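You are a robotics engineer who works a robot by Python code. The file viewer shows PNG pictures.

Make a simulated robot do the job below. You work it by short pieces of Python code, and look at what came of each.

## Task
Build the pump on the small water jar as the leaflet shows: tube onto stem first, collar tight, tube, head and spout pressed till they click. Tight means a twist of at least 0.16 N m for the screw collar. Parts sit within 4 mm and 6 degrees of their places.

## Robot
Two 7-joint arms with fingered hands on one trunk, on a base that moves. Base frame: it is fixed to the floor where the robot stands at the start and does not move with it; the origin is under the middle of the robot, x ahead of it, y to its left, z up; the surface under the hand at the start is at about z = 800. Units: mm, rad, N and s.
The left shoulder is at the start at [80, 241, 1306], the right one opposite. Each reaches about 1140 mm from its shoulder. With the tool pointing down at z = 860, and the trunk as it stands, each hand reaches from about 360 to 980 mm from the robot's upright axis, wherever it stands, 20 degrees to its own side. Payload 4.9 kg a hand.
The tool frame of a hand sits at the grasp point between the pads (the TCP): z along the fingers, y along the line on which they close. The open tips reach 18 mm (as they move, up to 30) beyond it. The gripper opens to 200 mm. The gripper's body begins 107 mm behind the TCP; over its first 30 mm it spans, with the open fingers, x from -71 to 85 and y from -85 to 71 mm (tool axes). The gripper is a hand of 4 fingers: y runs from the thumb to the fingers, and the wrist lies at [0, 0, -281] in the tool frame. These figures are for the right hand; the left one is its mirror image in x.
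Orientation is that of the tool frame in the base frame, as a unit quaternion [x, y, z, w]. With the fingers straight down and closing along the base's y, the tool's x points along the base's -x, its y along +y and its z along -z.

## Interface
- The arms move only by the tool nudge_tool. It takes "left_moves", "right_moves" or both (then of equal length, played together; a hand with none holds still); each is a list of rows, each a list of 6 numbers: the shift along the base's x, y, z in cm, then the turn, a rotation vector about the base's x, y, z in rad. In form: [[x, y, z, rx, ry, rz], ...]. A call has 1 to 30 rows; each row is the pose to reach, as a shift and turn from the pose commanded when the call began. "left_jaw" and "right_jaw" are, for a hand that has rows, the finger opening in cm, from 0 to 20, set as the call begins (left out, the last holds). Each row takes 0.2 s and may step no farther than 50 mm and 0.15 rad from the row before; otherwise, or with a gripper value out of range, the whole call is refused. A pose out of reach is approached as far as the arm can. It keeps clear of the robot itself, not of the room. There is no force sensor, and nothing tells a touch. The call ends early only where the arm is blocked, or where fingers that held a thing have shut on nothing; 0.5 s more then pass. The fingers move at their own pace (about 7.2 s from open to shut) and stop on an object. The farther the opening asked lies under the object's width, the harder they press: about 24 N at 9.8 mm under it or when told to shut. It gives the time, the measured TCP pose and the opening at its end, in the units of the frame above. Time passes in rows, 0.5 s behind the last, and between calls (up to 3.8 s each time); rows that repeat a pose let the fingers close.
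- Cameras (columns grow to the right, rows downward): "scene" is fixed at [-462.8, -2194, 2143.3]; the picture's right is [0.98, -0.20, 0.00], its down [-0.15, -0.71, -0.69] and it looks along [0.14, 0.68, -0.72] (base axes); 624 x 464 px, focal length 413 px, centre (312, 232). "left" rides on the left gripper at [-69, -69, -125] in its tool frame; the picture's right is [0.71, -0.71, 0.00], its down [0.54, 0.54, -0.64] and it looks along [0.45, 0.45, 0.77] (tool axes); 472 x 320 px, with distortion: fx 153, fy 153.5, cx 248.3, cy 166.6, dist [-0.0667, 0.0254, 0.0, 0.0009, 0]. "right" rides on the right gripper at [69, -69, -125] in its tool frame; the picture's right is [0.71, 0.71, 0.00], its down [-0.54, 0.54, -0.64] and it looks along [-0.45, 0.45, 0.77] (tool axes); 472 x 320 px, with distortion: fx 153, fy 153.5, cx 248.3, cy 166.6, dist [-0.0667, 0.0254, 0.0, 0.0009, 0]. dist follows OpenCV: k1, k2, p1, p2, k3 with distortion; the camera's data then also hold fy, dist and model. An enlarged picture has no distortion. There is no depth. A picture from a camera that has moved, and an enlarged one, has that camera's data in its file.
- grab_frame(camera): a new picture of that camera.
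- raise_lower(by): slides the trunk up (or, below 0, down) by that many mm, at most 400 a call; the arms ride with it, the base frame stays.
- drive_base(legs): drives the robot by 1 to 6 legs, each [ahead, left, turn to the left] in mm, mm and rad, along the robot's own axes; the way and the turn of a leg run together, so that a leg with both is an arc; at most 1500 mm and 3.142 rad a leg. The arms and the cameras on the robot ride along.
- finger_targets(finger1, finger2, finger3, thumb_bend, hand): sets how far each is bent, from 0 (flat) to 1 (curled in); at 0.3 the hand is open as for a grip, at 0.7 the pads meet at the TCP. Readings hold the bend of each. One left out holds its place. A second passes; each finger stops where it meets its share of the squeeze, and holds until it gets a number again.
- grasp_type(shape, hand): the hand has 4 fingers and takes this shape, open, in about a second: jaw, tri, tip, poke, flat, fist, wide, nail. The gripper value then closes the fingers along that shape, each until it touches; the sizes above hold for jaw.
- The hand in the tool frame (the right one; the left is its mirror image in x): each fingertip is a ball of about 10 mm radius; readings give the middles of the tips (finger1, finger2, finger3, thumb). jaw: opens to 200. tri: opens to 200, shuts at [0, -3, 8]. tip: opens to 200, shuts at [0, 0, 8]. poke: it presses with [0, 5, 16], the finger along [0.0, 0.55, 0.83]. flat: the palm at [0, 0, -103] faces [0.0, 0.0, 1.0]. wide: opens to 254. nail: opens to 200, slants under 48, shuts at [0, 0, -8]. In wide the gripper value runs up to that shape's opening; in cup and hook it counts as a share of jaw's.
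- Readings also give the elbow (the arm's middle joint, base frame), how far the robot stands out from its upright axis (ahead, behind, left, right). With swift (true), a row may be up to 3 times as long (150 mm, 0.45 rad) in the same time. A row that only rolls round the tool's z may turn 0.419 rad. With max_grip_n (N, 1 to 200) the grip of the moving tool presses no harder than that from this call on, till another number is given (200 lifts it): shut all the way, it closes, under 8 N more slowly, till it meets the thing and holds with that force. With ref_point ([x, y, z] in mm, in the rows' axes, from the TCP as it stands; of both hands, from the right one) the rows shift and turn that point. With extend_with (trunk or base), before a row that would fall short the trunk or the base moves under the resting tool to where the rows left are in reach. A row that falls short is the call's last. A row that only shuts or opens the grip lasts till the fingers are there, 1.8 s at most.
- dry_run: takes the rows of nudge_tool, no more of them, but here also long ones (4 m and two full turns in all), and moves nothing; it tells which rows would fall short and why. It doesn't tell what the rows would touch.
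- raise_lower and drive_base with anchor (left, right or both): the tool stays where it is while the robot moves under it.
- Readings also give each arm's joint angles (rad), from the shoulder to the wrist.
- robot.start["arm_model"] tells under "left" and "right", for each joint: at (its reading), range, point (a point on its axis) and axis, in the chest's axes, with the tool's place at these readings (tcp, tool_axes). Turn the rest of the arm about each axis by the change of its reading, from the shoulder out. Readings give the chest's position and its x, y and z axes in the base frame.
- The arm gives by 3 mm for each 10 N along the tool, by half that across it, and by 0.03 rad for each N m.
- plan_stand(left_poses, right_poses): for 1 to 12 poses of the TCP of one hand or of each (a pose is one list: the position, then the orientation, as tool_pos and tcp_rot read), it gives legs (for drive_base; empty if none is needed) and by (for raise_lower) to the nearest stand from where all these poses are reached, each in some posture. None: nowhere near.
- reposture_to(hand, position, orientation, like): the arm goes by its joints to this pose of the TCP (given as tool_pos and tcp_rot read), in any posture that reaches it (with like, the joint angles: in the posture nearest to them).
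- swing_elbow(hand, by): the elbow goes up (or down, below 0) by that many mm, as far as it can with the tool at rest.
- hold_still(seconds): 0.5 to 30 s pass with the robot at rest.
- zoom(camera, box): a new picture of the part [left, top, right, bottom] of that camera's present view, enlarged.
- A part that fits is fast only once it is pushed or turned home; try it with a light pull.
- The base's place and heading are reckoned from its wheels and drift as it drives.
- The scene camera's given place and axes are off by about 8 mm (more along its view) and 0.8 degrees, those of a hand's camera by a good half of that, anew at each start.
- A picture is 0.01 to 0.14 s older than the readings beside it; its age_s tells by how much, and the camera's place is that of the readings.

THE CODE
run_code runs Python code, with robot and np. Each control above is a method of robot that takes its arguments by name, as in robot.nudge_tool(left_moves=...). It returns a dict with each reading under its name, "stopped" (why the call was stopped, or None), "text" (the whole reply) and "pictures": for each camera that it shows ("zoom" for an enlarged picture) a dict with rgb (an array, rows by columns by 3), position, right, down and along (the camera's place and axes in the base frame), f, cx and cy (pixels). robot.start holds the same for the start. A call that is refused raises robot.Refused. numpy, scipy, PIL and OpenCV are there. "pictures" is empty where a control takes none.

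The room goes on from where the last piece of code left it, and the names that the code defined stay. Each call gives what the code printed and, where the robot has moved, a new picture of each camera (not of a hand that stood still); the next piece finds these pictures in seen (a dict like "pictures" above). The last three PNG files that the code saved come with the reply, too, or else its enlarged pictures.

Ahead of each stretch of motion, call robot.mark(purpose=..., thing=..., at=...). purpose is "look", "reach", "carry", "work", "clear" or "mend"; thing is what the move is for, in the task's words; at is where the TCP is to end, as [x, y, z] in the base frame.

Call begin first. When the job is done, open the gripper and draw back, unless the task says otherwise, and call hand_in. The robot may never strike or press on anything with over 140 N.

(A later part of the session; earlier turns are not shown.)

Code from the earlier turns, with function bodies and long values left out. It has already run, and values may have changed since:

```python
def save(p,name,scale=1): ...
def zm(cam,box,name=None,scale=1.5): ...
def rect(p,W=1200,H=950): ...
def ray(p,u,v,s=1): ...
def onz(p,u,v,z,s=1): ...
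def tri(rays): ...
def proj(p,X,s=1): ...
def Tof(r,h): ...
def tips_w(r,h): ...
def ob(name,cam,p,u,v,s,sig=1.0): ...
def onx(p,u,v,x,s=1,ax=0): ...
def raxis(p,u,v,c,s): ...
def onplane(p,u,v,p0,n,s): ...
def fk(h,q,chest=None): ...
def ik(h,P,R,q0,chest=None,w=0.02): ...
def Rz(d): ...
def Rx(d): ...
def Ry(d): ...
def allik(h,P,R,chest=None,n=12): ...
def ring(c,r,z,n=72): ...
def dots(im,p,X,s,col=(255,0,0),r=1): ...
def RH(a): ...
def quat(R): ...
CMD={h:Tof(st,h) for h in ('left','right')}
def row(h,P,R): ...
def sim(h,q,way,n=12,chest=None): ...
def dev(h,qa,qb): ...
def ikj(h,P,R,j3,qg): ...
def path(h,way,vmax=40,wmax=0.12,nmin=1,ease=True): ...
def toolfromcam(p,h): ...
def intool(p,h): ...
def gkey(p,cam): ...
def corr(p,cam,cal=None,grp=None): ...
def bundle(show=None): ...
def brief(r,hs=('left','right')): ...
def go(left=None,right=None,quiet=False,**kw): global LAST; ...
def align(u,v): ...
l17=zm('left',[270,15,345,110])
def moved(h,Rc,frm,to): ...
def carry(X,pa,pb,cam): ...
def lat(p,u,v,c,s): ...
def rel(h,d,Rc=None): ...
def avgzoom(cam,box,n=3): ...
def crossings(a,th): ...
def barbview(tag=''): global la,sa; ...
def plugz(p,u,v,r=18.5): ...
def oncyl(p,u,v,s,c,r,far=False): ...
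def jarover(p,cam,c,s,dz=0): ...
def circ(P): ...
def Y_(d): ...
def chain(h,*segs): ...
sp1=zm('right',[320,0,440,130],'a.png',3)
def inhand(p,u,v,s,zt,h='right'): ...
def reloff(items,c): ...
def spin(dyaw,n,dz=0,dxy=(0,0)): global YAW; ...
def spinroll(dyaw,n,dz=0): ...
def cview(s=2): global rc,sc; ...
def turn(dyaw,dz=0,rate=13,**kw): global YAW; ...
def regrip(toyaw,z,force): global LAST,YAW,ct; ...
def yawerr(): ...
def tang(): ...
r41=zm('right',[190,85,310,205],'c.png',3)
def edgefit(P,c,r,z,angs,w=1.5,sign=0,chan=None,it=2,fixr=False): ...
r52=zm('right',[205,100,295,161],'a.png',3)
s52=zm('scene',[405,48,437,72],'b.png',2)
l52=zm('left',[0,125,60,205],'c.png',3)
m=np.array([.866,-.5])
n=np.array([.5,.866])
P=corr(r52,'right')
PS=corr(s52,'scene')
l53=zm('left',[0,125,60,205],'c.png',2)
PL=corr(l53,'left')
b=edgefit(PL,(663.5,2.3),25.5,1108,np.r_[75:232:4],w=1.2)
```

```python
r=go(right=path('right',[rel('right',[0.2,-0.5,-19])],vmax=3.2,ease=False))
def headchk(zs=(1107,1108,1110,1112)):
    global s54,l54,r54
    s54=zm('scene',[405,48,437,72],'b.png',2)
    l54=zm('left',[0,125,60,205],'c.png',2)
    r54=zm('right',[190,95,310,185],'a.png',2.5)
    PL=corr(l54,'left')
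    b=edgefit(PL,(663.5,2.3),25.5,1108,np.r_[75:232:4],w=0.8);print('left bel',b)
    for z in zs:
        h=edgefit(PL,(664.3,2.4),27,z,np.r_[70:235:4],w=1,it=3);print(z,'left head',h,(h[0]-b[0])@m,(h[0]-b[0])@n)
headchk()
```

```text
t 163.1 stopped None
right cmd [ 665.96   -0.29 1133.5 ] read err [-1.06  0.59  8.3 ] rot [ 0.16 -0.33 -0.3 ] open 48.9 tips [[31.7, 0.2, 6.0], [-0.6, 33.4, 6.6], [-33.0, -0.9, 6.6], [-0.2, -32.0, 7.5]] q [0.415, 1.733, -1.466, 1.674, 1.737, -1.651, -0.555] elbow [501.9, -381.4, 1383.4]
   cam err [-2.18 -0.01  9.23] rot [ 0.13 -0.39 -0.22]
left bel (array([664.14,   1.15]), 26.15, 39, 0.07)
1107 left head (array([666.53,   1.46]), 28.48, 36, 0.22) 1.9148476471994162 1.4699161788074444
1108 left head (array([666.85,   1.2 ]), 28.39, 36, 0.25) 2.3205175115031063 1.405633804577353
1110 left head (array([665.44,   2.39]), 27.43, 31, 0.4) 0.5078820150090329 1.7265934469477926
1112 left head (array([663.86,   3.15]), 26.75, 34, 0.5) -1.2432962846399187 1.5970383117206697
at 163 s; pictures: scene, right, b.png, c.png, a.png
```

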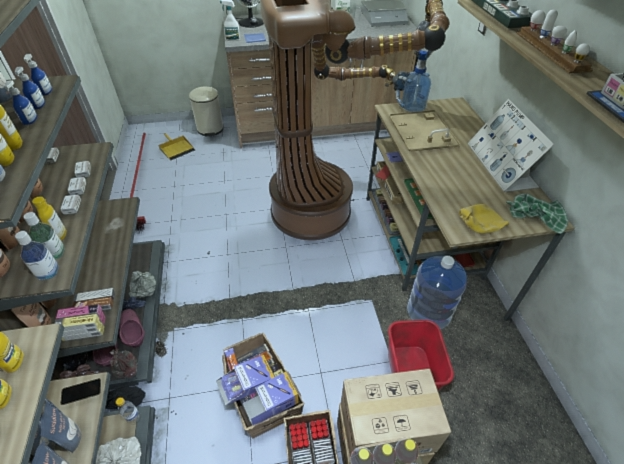

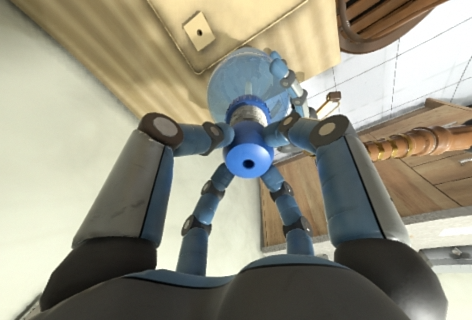

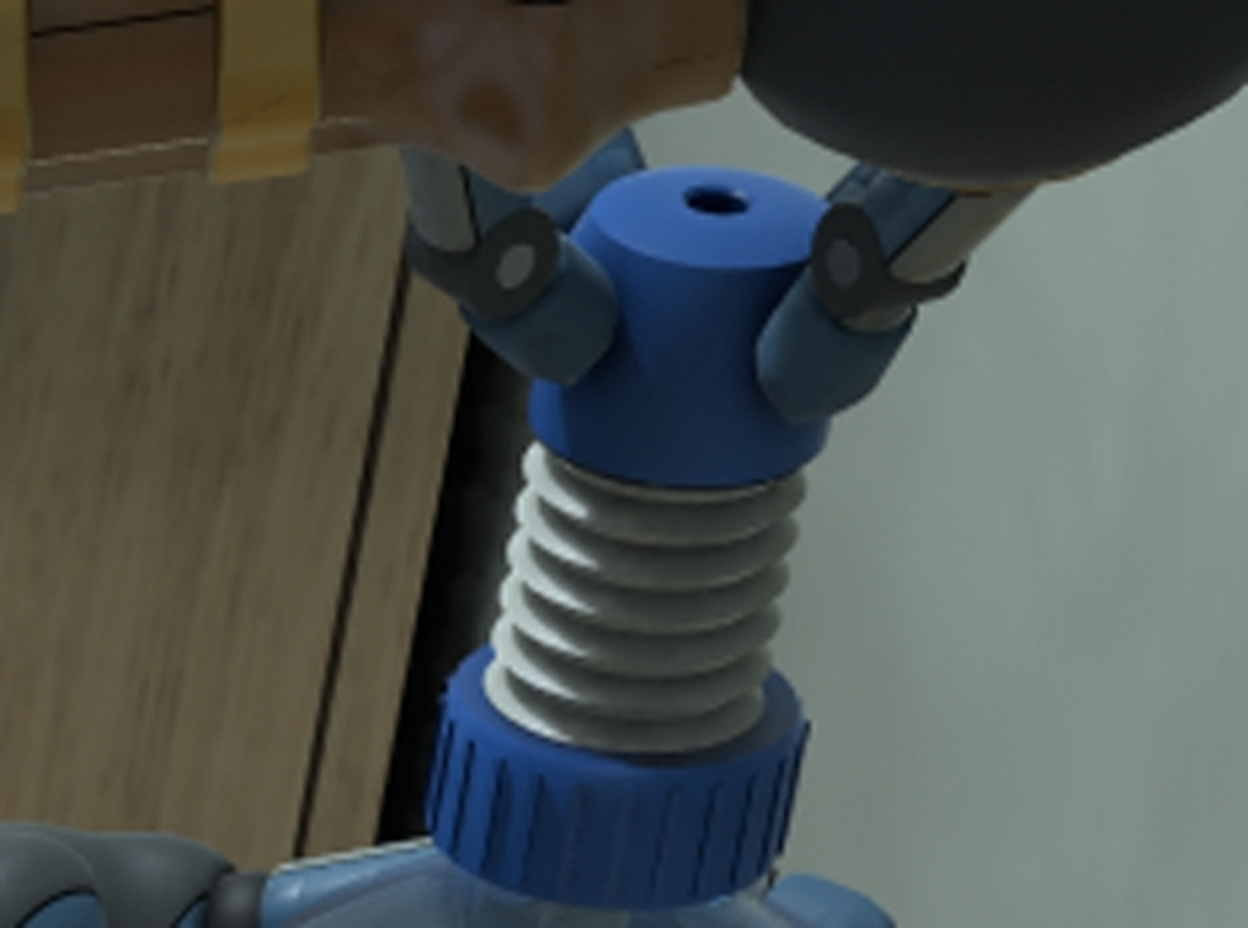

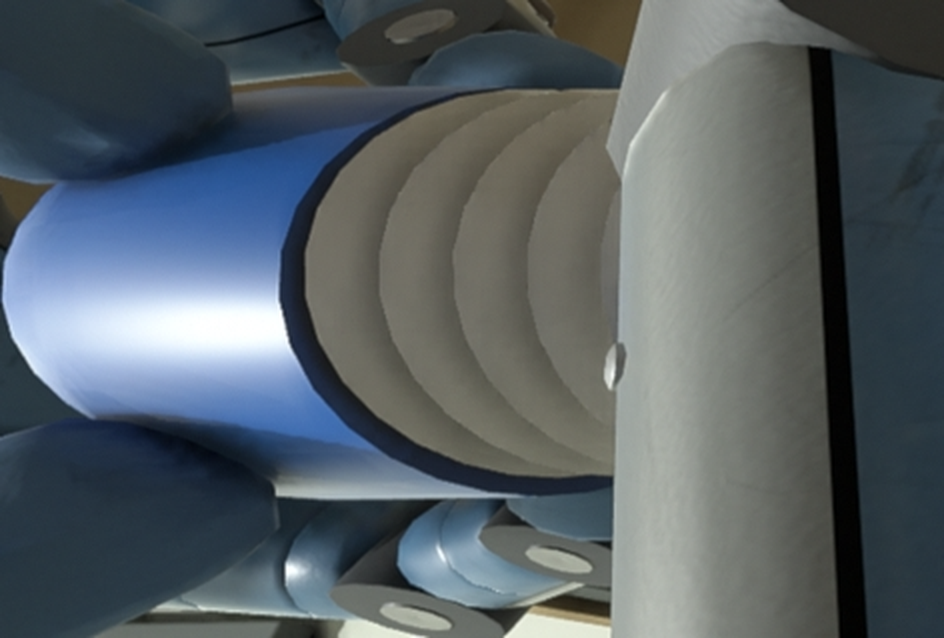

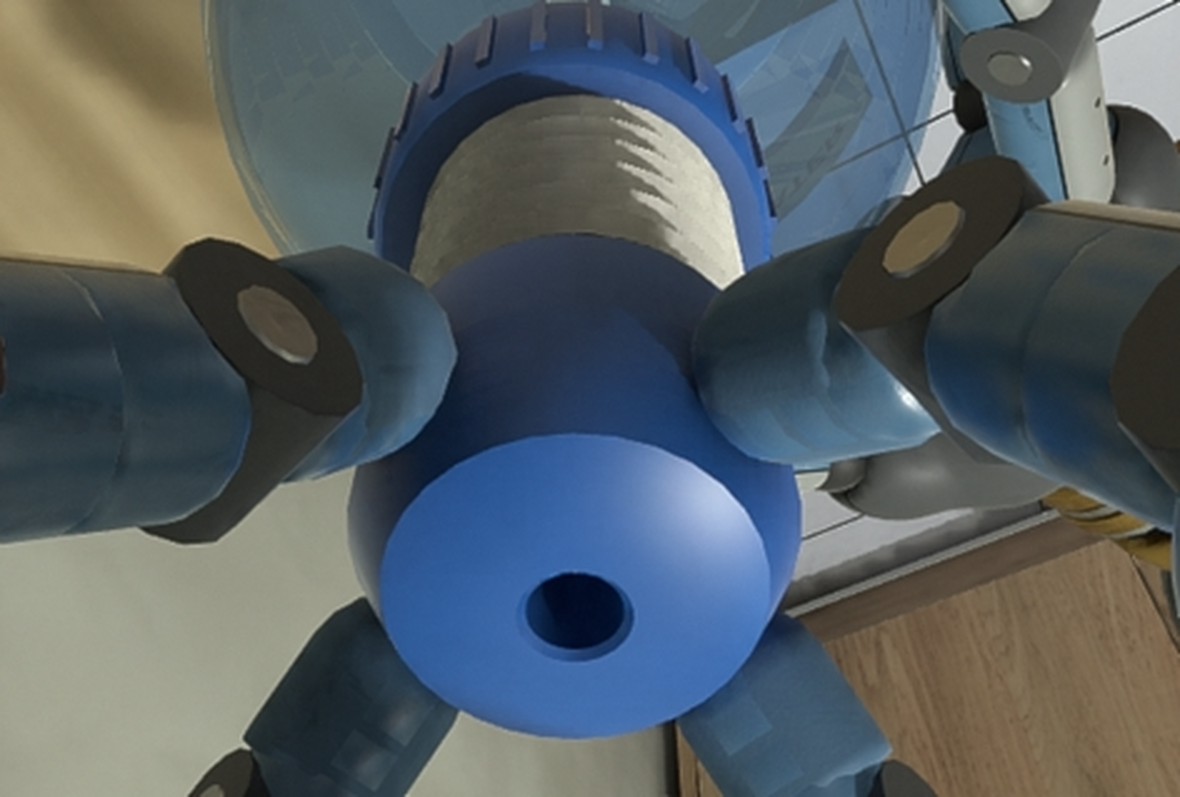

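```python
l54a=l54;r54a=r54
r=go(right=path('right',[rel('right',[0,0,-4])],vmax=2,ease=False))
headchk(())
def prof(p,v0=140,u0=120,u1=200):
    a=p['rgb'][v0-3:v0+3,u0:u1].astype(float).mean(0);g=np.linalg.norm(np.diff(a,axis=0),axis=1)
    from scipy.signal import find_peaks
    ks,_=find_peaks(g,height=15)
    return [round(float(u0+1+(np.arange(k-2,k+3)*g[k-2:k+3]).sum()/g[k-2:k+3].sum()),1) for k in ks if 2<=k<len(g)-3]
print(prof(l53,u0=60),prof(l54a),prof(l54))
```

```text
t 164.0 stopped None
right cmd [ 665.96   -0.29 1129.5 ] read err [-1.86  0.09 11.7 ] rot [ 0.16 -0.33 -0.3 ] open 49.2 tips [[31.7, 0.2, 6.0], [-1.3, 33.4, 7.0], [-33.0, -0.9, 6.6], [-0.2, -31.1, 8.2]] q [0.415, 1.731, -1.466, 1.674, 1.733, -1.651, -0.555] elbow [501.6, -381.2, 1382.5]
   cam err [-1.9  -0.19 12.42] rot [ 0.15 -0.45 -0.26]
left bel (array([664.18,   1.1 ]), 25.91, 37, 0.1)
[88.3, 150.7, 188.2] [139.8, 152.6, 189.6] [141.2, 153.7, 191.3]
at 164 s; pictures: scene, b.png, c.png, a.png
```

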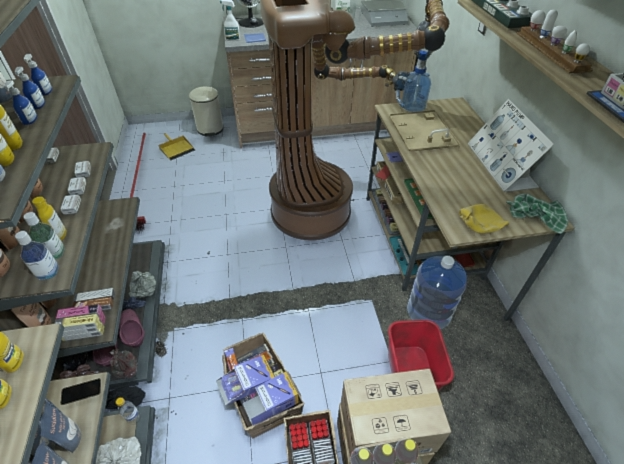

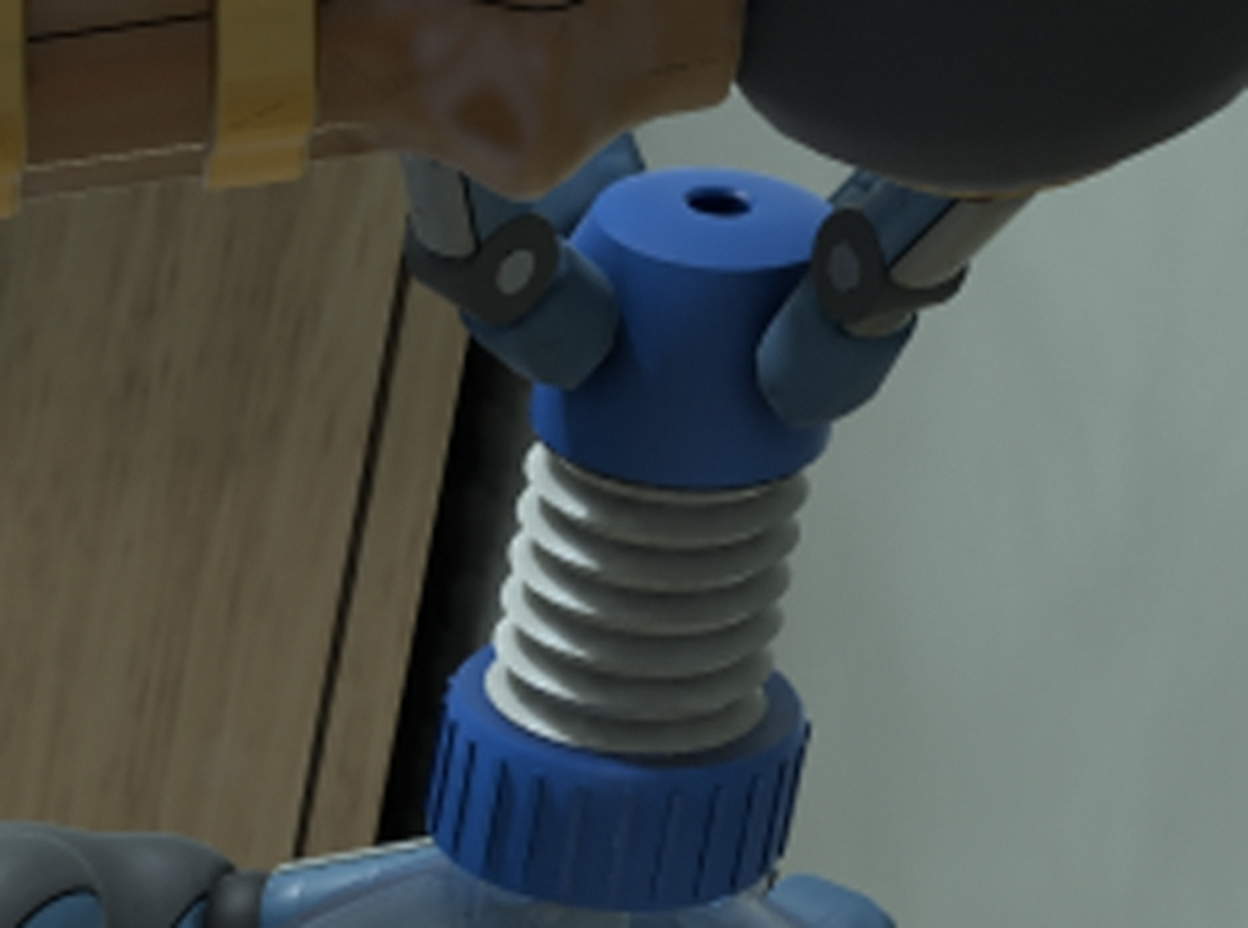

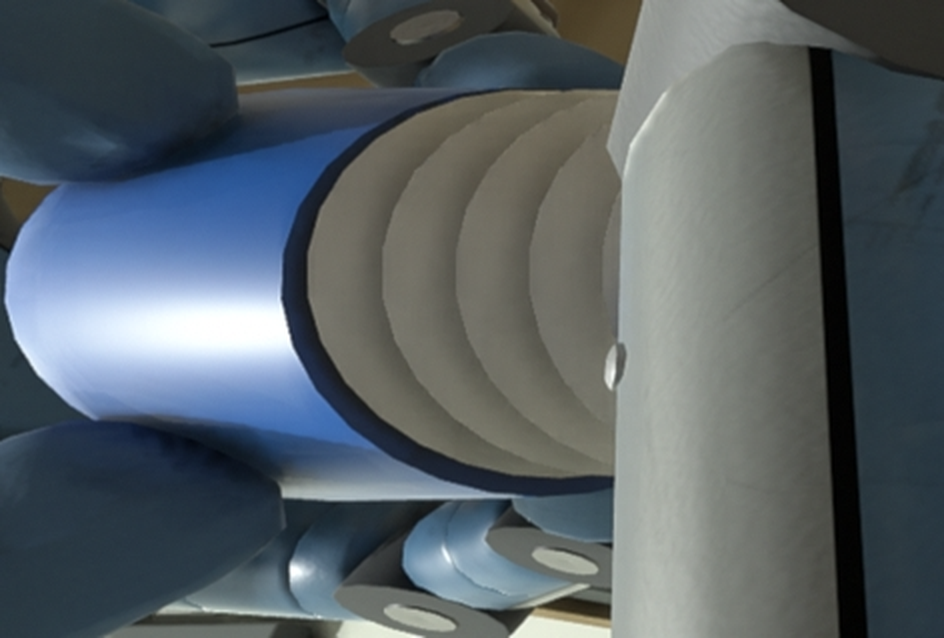

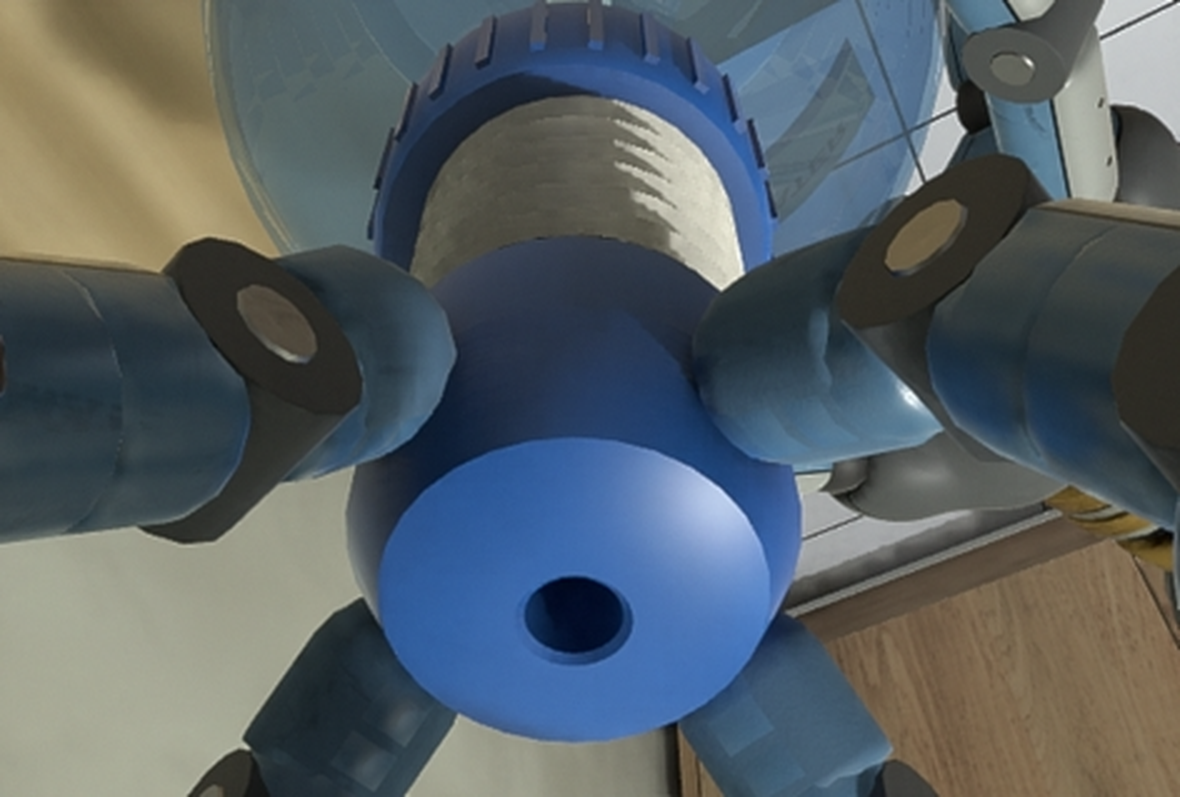

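```python
r=go(right=path('right',[rel('right',[0,0,14.3])],vmax=4,ease=False))
headchk(())
print(prof(l54,u0=100))
```

```text
t 165.3 stopped None
right cmd [ 665.96   -0.29 1143.8 ] read err [-2.56  0.89  2.8 ] rot [ 0.14 -0.21 -0.3 ] open 47.1 tips [[28.3, 1.2, 4.9], [-0.1, 29.8, 5.9], [-29.9, 0.2, 6.5], [0.0, -29.5, 6.4]] q [0.414, 1.735, -1.456, 1.67, 1.74, -1.66, -0.555] elbow [500.3, -381.1, 1382.5]
   cam err [-2.24  0.28  4.26] rot [ 0.24 -0.12 -0.17]
left bel (array([663.74,   2.11]), 26.14, 38, 0.11)
[138.1, 152.3, 189.6]
at 165 s; pictures: scene, right, b.png, c.png, a.png
```

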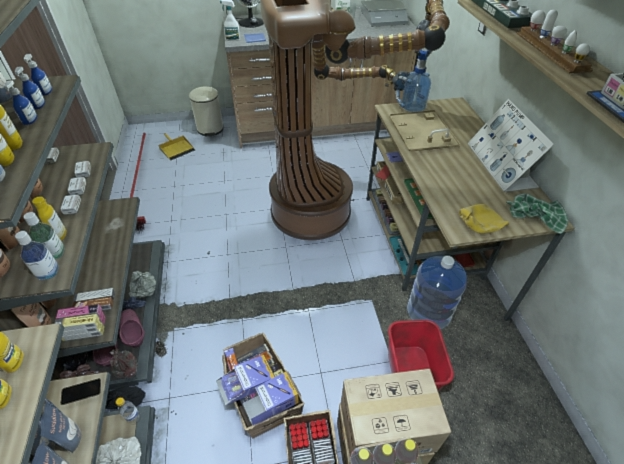

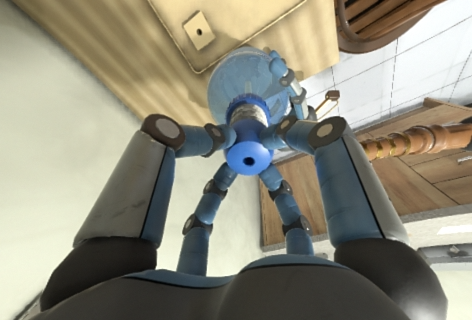

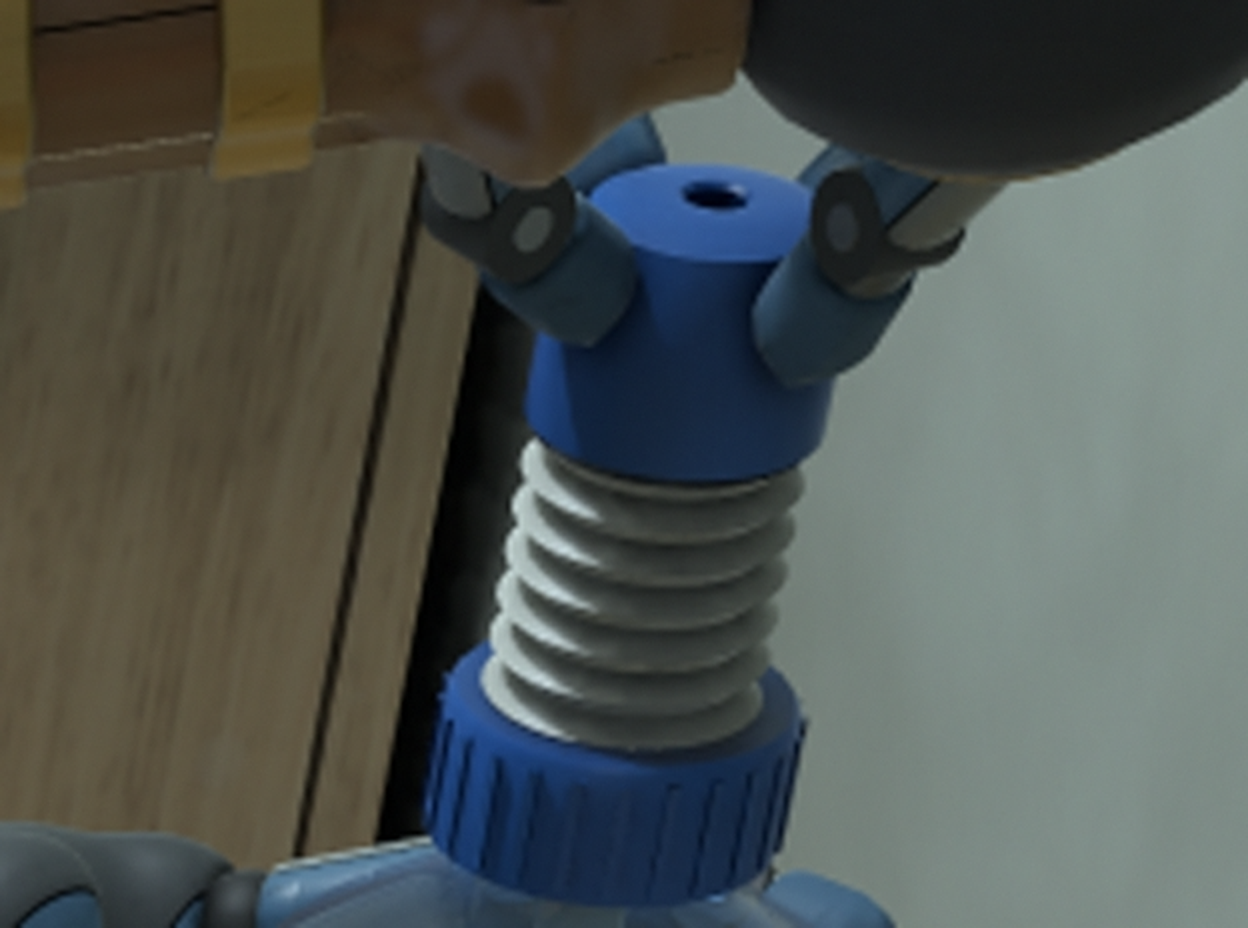

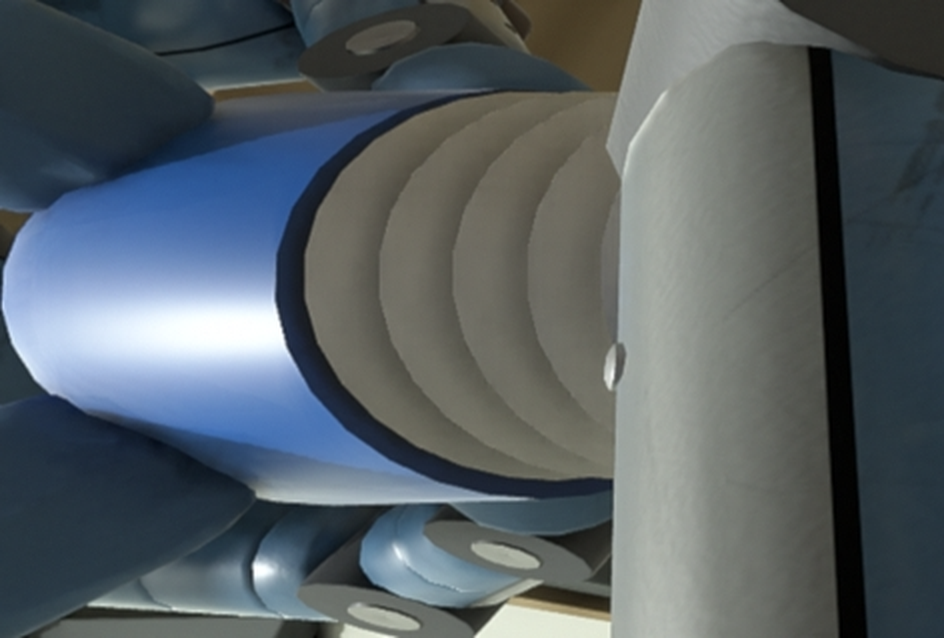

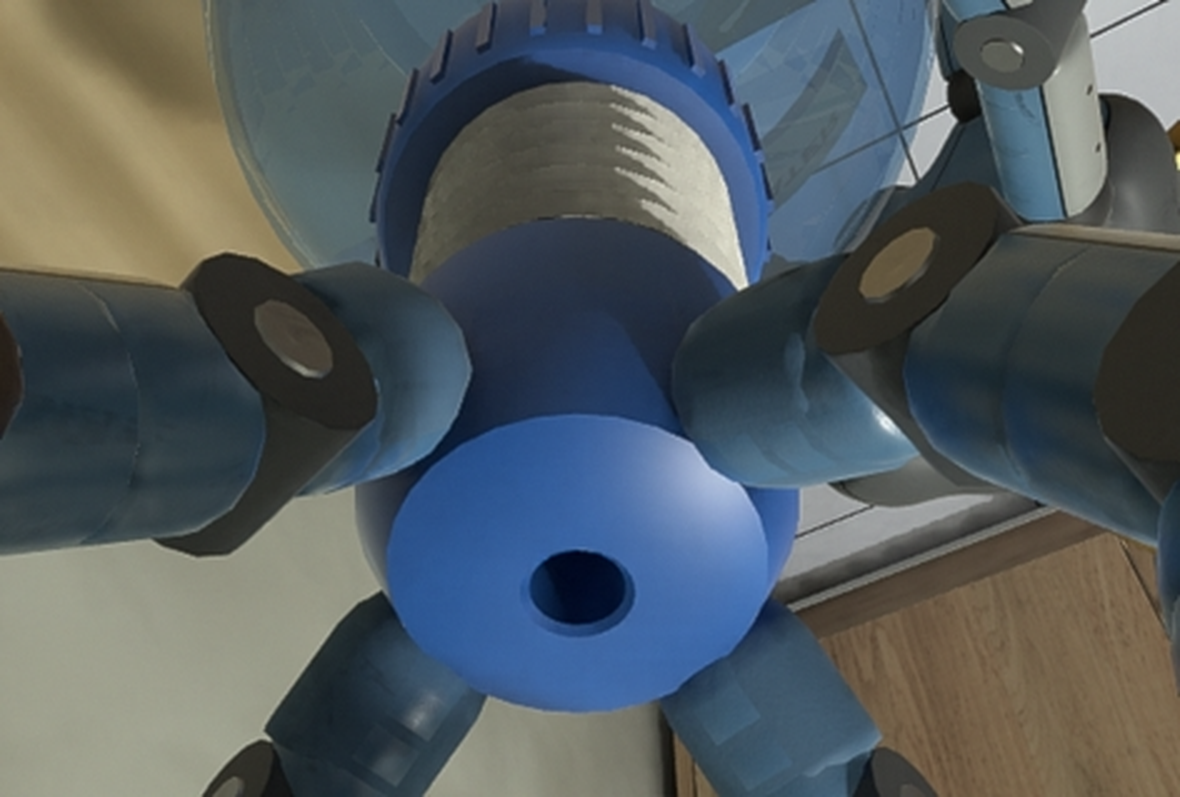

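```python
s55=zm('scene',[420,120,460,150],'b.png',2)
def crop(p,cam,X,half=40,sc=6):
    u,v=proj(corr(p,cam),np.array(X,float));return u,v
cands={k:v for k,v in globals().items() if isinstance(v,dict) and 'rgb' in v and 'along' in v}
for k,v in cands.items():
    X=np.array([670,-389,860.])
    if (X-np.array(v['position']))@np.array(v['along'])<=0: continue
    u,w=proj(v,X)
    H_,W_=v['rgb'].shape[:2]
    if 0<u<W_ and 0<w<H_:
        D=np.linalg.norm(X-np.array(v['position']));print(k,np.round(v['position']),round(u),round(w),'mm/px',round(D/v['f'],2))
```

```text
zz [ -463. -2194.  2143.] 12 196 mm/px 1.35
r1 [ 524. -566. 1305.] 159 183 mm/px 1.55
s1 [ -463. -2194.  2143.] 453 312 mm/px 0.75
r3 [ 524. -566. 1305.] 169 115 mm/px 0.94
e1 [ -463. -2194.  2143.] 124 373 mm/px 2.16
e2 [ -463. -2194.  2143.] 357 81 mm/px 3.29
e3 [ 524. -566. 1305.] 245 23 mm/px 2.17
E1 [ -459. -2191.  2142.] 116 369 mm/px 2.16
E2 [ -459. -2191.  2142.] 352 78 mm/px 3.28
S1 [ -459. -2191.  2142.] 430 300 mm/px 0.75
R3 [ 524. -566. 1305.] 170 113 mm/px 0.94
R1 [ 524. -566. 1305.] 160 182 mm/px 1.55
l3 [ 418. -232. 1110.] 186 182 mm/px 2.54
l4 [ 418. -232. 1110.] 131 269 mm/px 0.94
r4 [ 524. -566. 1305.] 76 98 mm/px 1.49
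l6 [ 418. -292.  986.] 145 310 mm/px 0.91
s4 [ -463. -2194.  2143.] 517 232 mm/px 0.75
l17 [481.  74. 939.] 160 129 mm/px 1.05
l18 [481.  73. 936.] 303 5 mm/px 2.3
l25 [479.  72. 936.] 287 56 mm/px 3.3
l31 [523.  84. 918.] 269 10 mm/px 3.26
L31 [525.  80. 918.] 269 12 mm/px 3.23
sp1 [ 746. -288. 1025.] 225 196 mm/px 0.58
r41 [ 547. -263. 1042.] 229 248 mm/px 0.64
r42 [ 547. -267.  972.] 234 303 mm/px 0.52
r43 [ 547. -267.  972.] 234 303 mm/px 0.52
L6 [ 419. -293.  982.] 144 317 mm/px 0.91
s55 [ -463. -2194.  2143.] 384 217 mm/px 0.39
at 165 s; pictures: b.png
```

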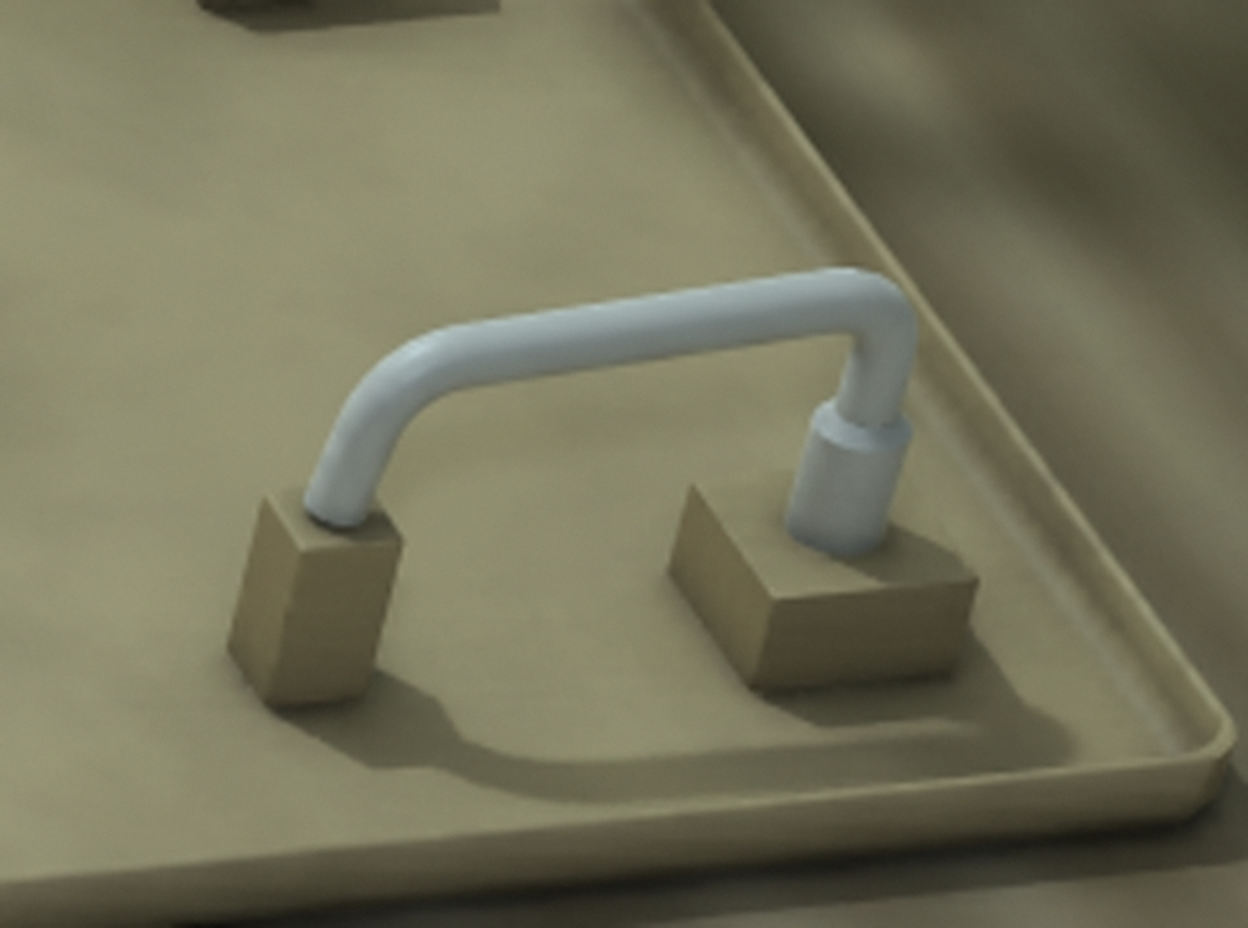

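```python
save(sp1,'a.png',3);save(r41,'b.png',3);save(l17,'c.png',3)
```

```text
at 165 s; pictures: a.png, b.png, c.png
```

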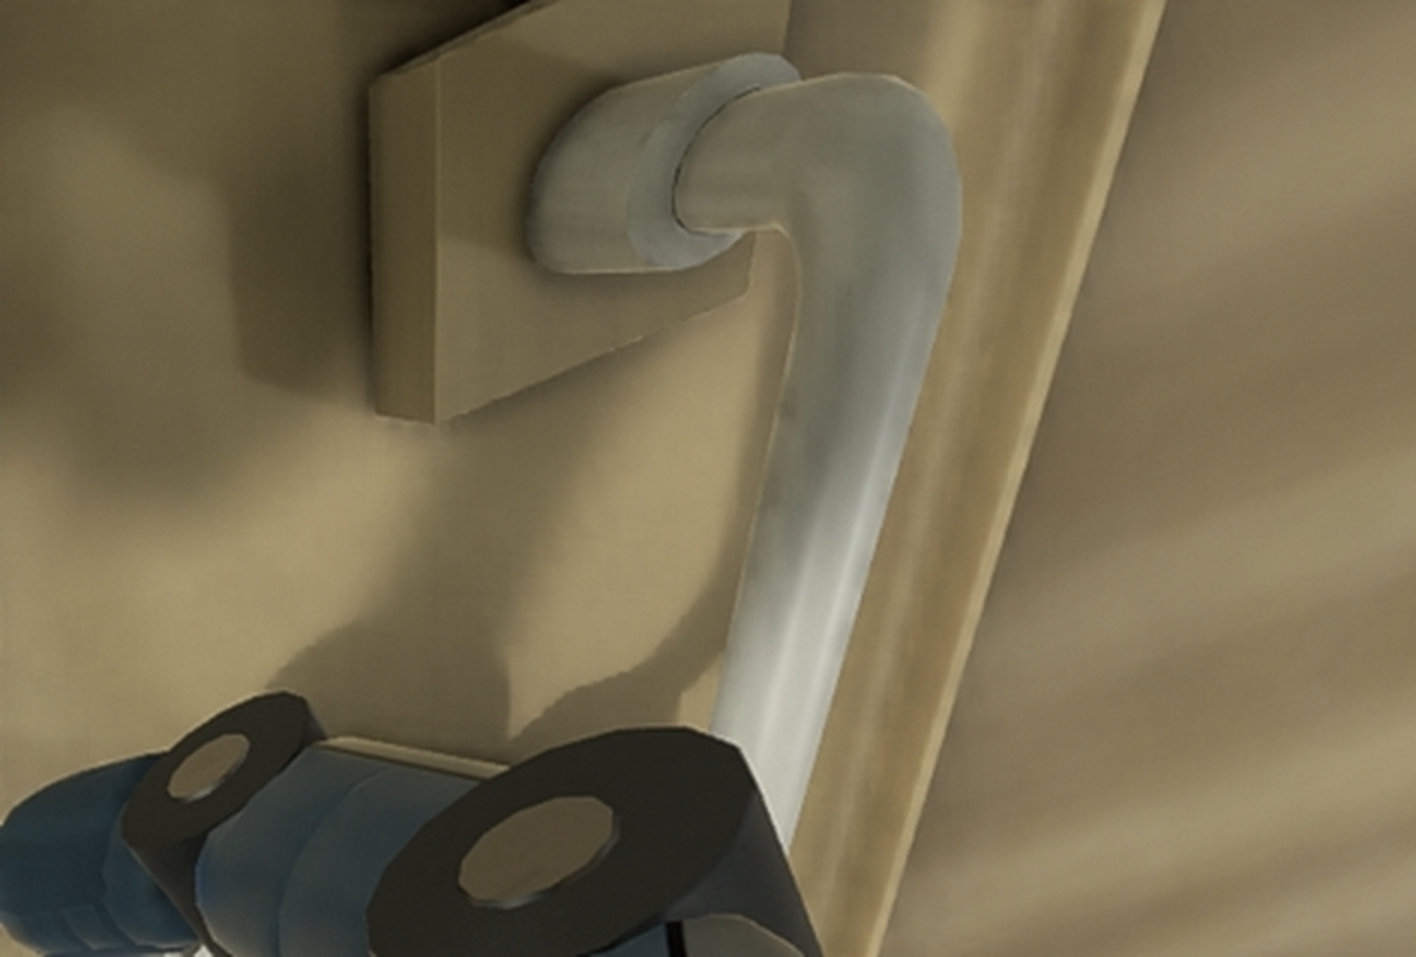

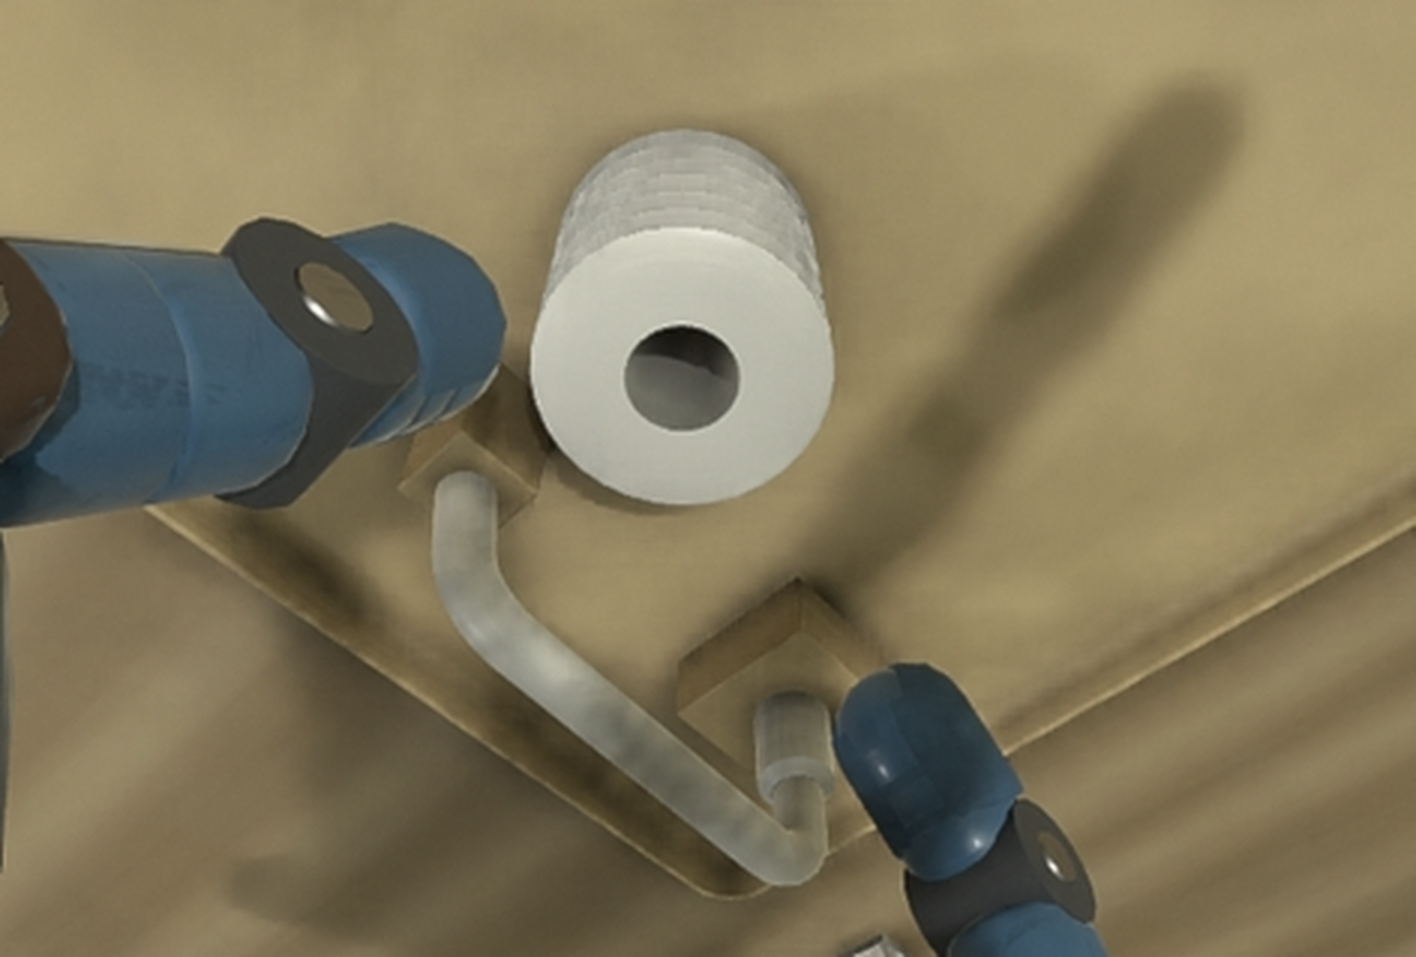

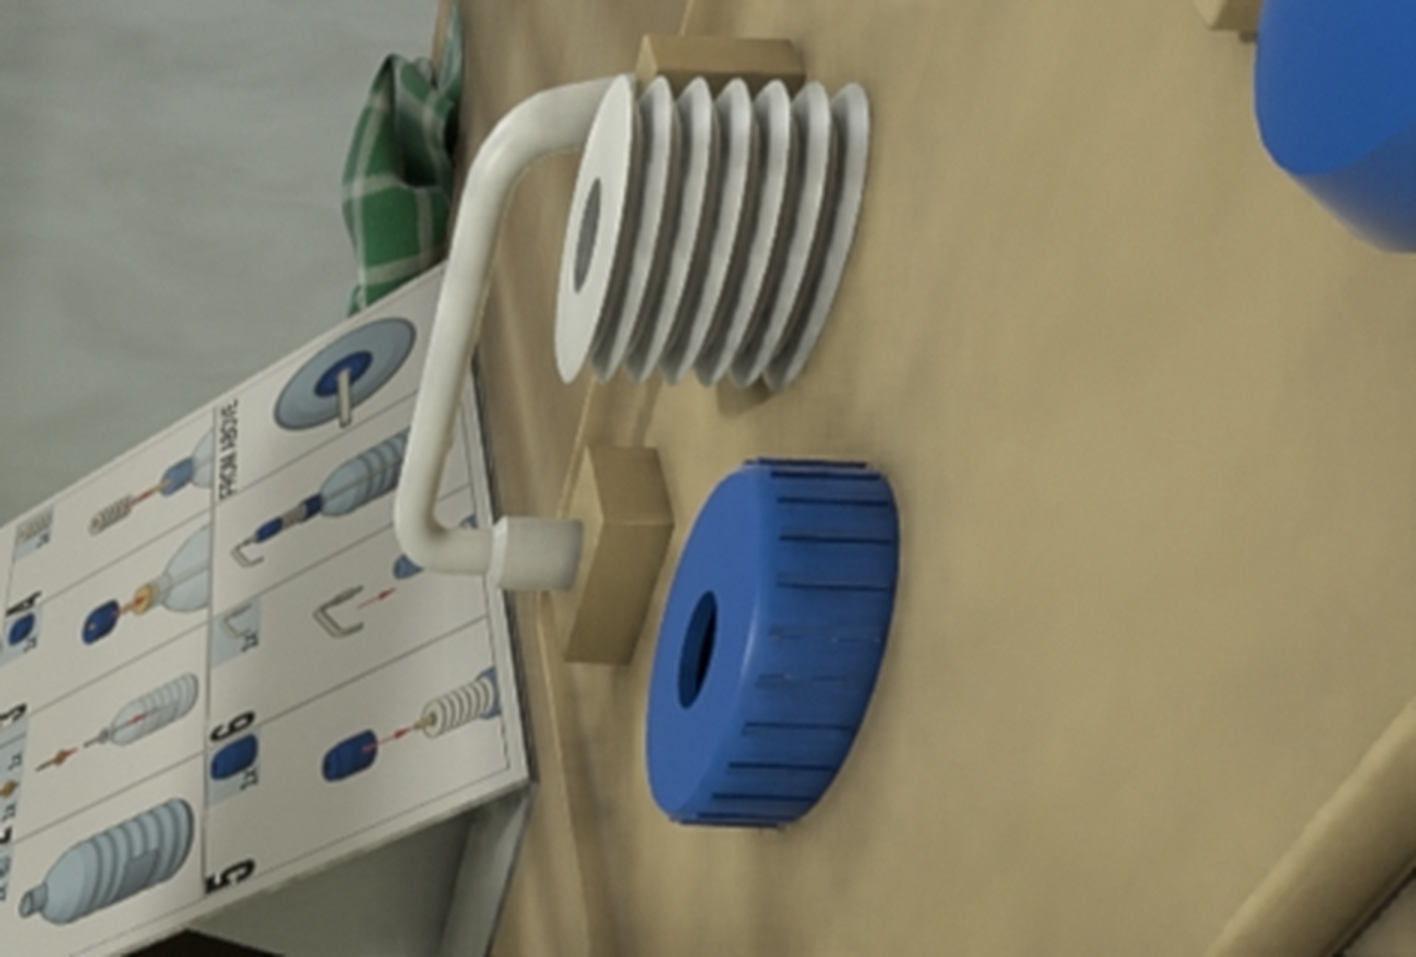

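```python
A=corr(sp1,'right');B=corr(r41,'right');C=corr(l17,'left');S=corr(s55,'scene')
N=[];b=[]
for P,u,v,s in [(A,640,176,3),(B,793,735,3),(C,540,554,3),(S,850,480,2)]:
    nn,a=lat(P,u,v,np.zeros(3),s);N.append(nn);b.append(a)
N=np.array(N);b=np.array(b);SPC=np.linalg.lstsq(N,b,rcond=None)[0];print(SPC,N@SPC-b)
print('boss sil',raxis(S,798,480,SPC,2),raxis(S,900,485,SPC,2),raxis(C,540,518,SPC,3),raxis(C,540,590,SPC,3),raxis(A,640,80,SPC,3),raxis(A,620,273,SPC,3))
print('pipe',raxis(S,845,375,SPC,2),raxis(S,908,385,SPC,2),raxis(C,470,529,SPC,3),raxis(C,470,574,SPC,3))
print('boss top',raxis(S,861,427,SPC,2),'bottom',raxis(S,836,530,SPC,2),raxis(C,500,553,SPC,3),raxis(C,576,555,SPC,3))
noz,res=tri([ray(S,336,508,2),ray(B,467,492,3)]);print('nozzle',noz,res,np.degrees(np.arctan2(*(noz[:2]-SPC)[::-1])))
# arm line from planes
def plane(P,a,b,s):
    o,d1=ray(P,*a,s);_,d2=ray(P,*b,s);n=np.cross(d1,d2);n/=np.linalg.norm(n);return n,n@o
pl=[plane(S,(480,351),(800,304),2),plane(B,(560,680),(740,822),3),plane(A,(848,400),(775,700),3),plane(C,(472,250),(426,470),3)]
for x in (635,660,695):
    M=np.array([p[0][1:] for p in pl]);rhs=np.array([p[1]-p[0][0]*x for p in pl]);s_=np.linalg.lstsq(M,rhs,rcond=None)[0];print(x,s_,M@s_-rhs)
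```

```text
[ 709.09 -391.4 ] [-0.41 -0.18  0.34 -0.24]
boss sil (-8.69, 832.6) (9.03, 835.7) (8.41, 836.7) (-9.29, 833.4) (-8.58, 828.1) (9.58, 836.5)
pipe (-5.61, 855.6) (5.59, 856.1) (5.09, 856.5) (-5.98, 854.7)
boss top (-0.41, 845.8) bottom (0.23, 823.9) (-0.48, 846.8) (-0.23, 824.4)
nozzle [ 608.79 -387.58  839.41] [0.5, 0.5] 177.81732821441867
635 [-388.6   870.82] [-0.1   0.26  0.16 -0.14]
660 [-389.39  871.92] [0.06 0.29 0.36 0.1 ]
695 [-390.49  873.46] [0.29 0.34 0.64 0.43]
at 165 s; pictures: none, as the robot has not moved
```

```python
robot.mark(purpose="clear",thing="head",at=[665,0,1195])
r=go(right=[CMD['right']]+path('right',[(np.array([666,-0.3,1200]),Y_(15))],vmax=25),right_jaw=5.6)
r56=zm('right',[200,90,300,158],'a.png',3)
s56=zm('scene',[405,48,437,72],'b.png',2)
l56=zm('left',[0,125,60,205]);print(prof(l56,u0=100))
r56b=zm('right',[200,40,300,135],'c.png',3)
```

```text
t 168.1 stopped None
right cmd [ 666.    -0.3 1200. ] read err [-1.8  1.1 -0.1] rot [ 0.03 -0.23 -0.3 ] open 55.6 tips [[37.9, 0.0, 8.6], [-0.3, 37.8, 8.9], [-38.0, -0.6, 8.6], [0.5, -37.8, 7.7]] q [0.407, 1.792, -1.4, 1.63, 1.801, -1.717, -0.569] elbow [494.5, -376.1, 1410.8]
   cam err [-2.27  0.21 -0.21] rot [ 0.2  -0.12 -0.26]
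[136.5, 150.5, 188.3]
at 168 s; pictures: scene, right, a.png, b.png, c.png
```

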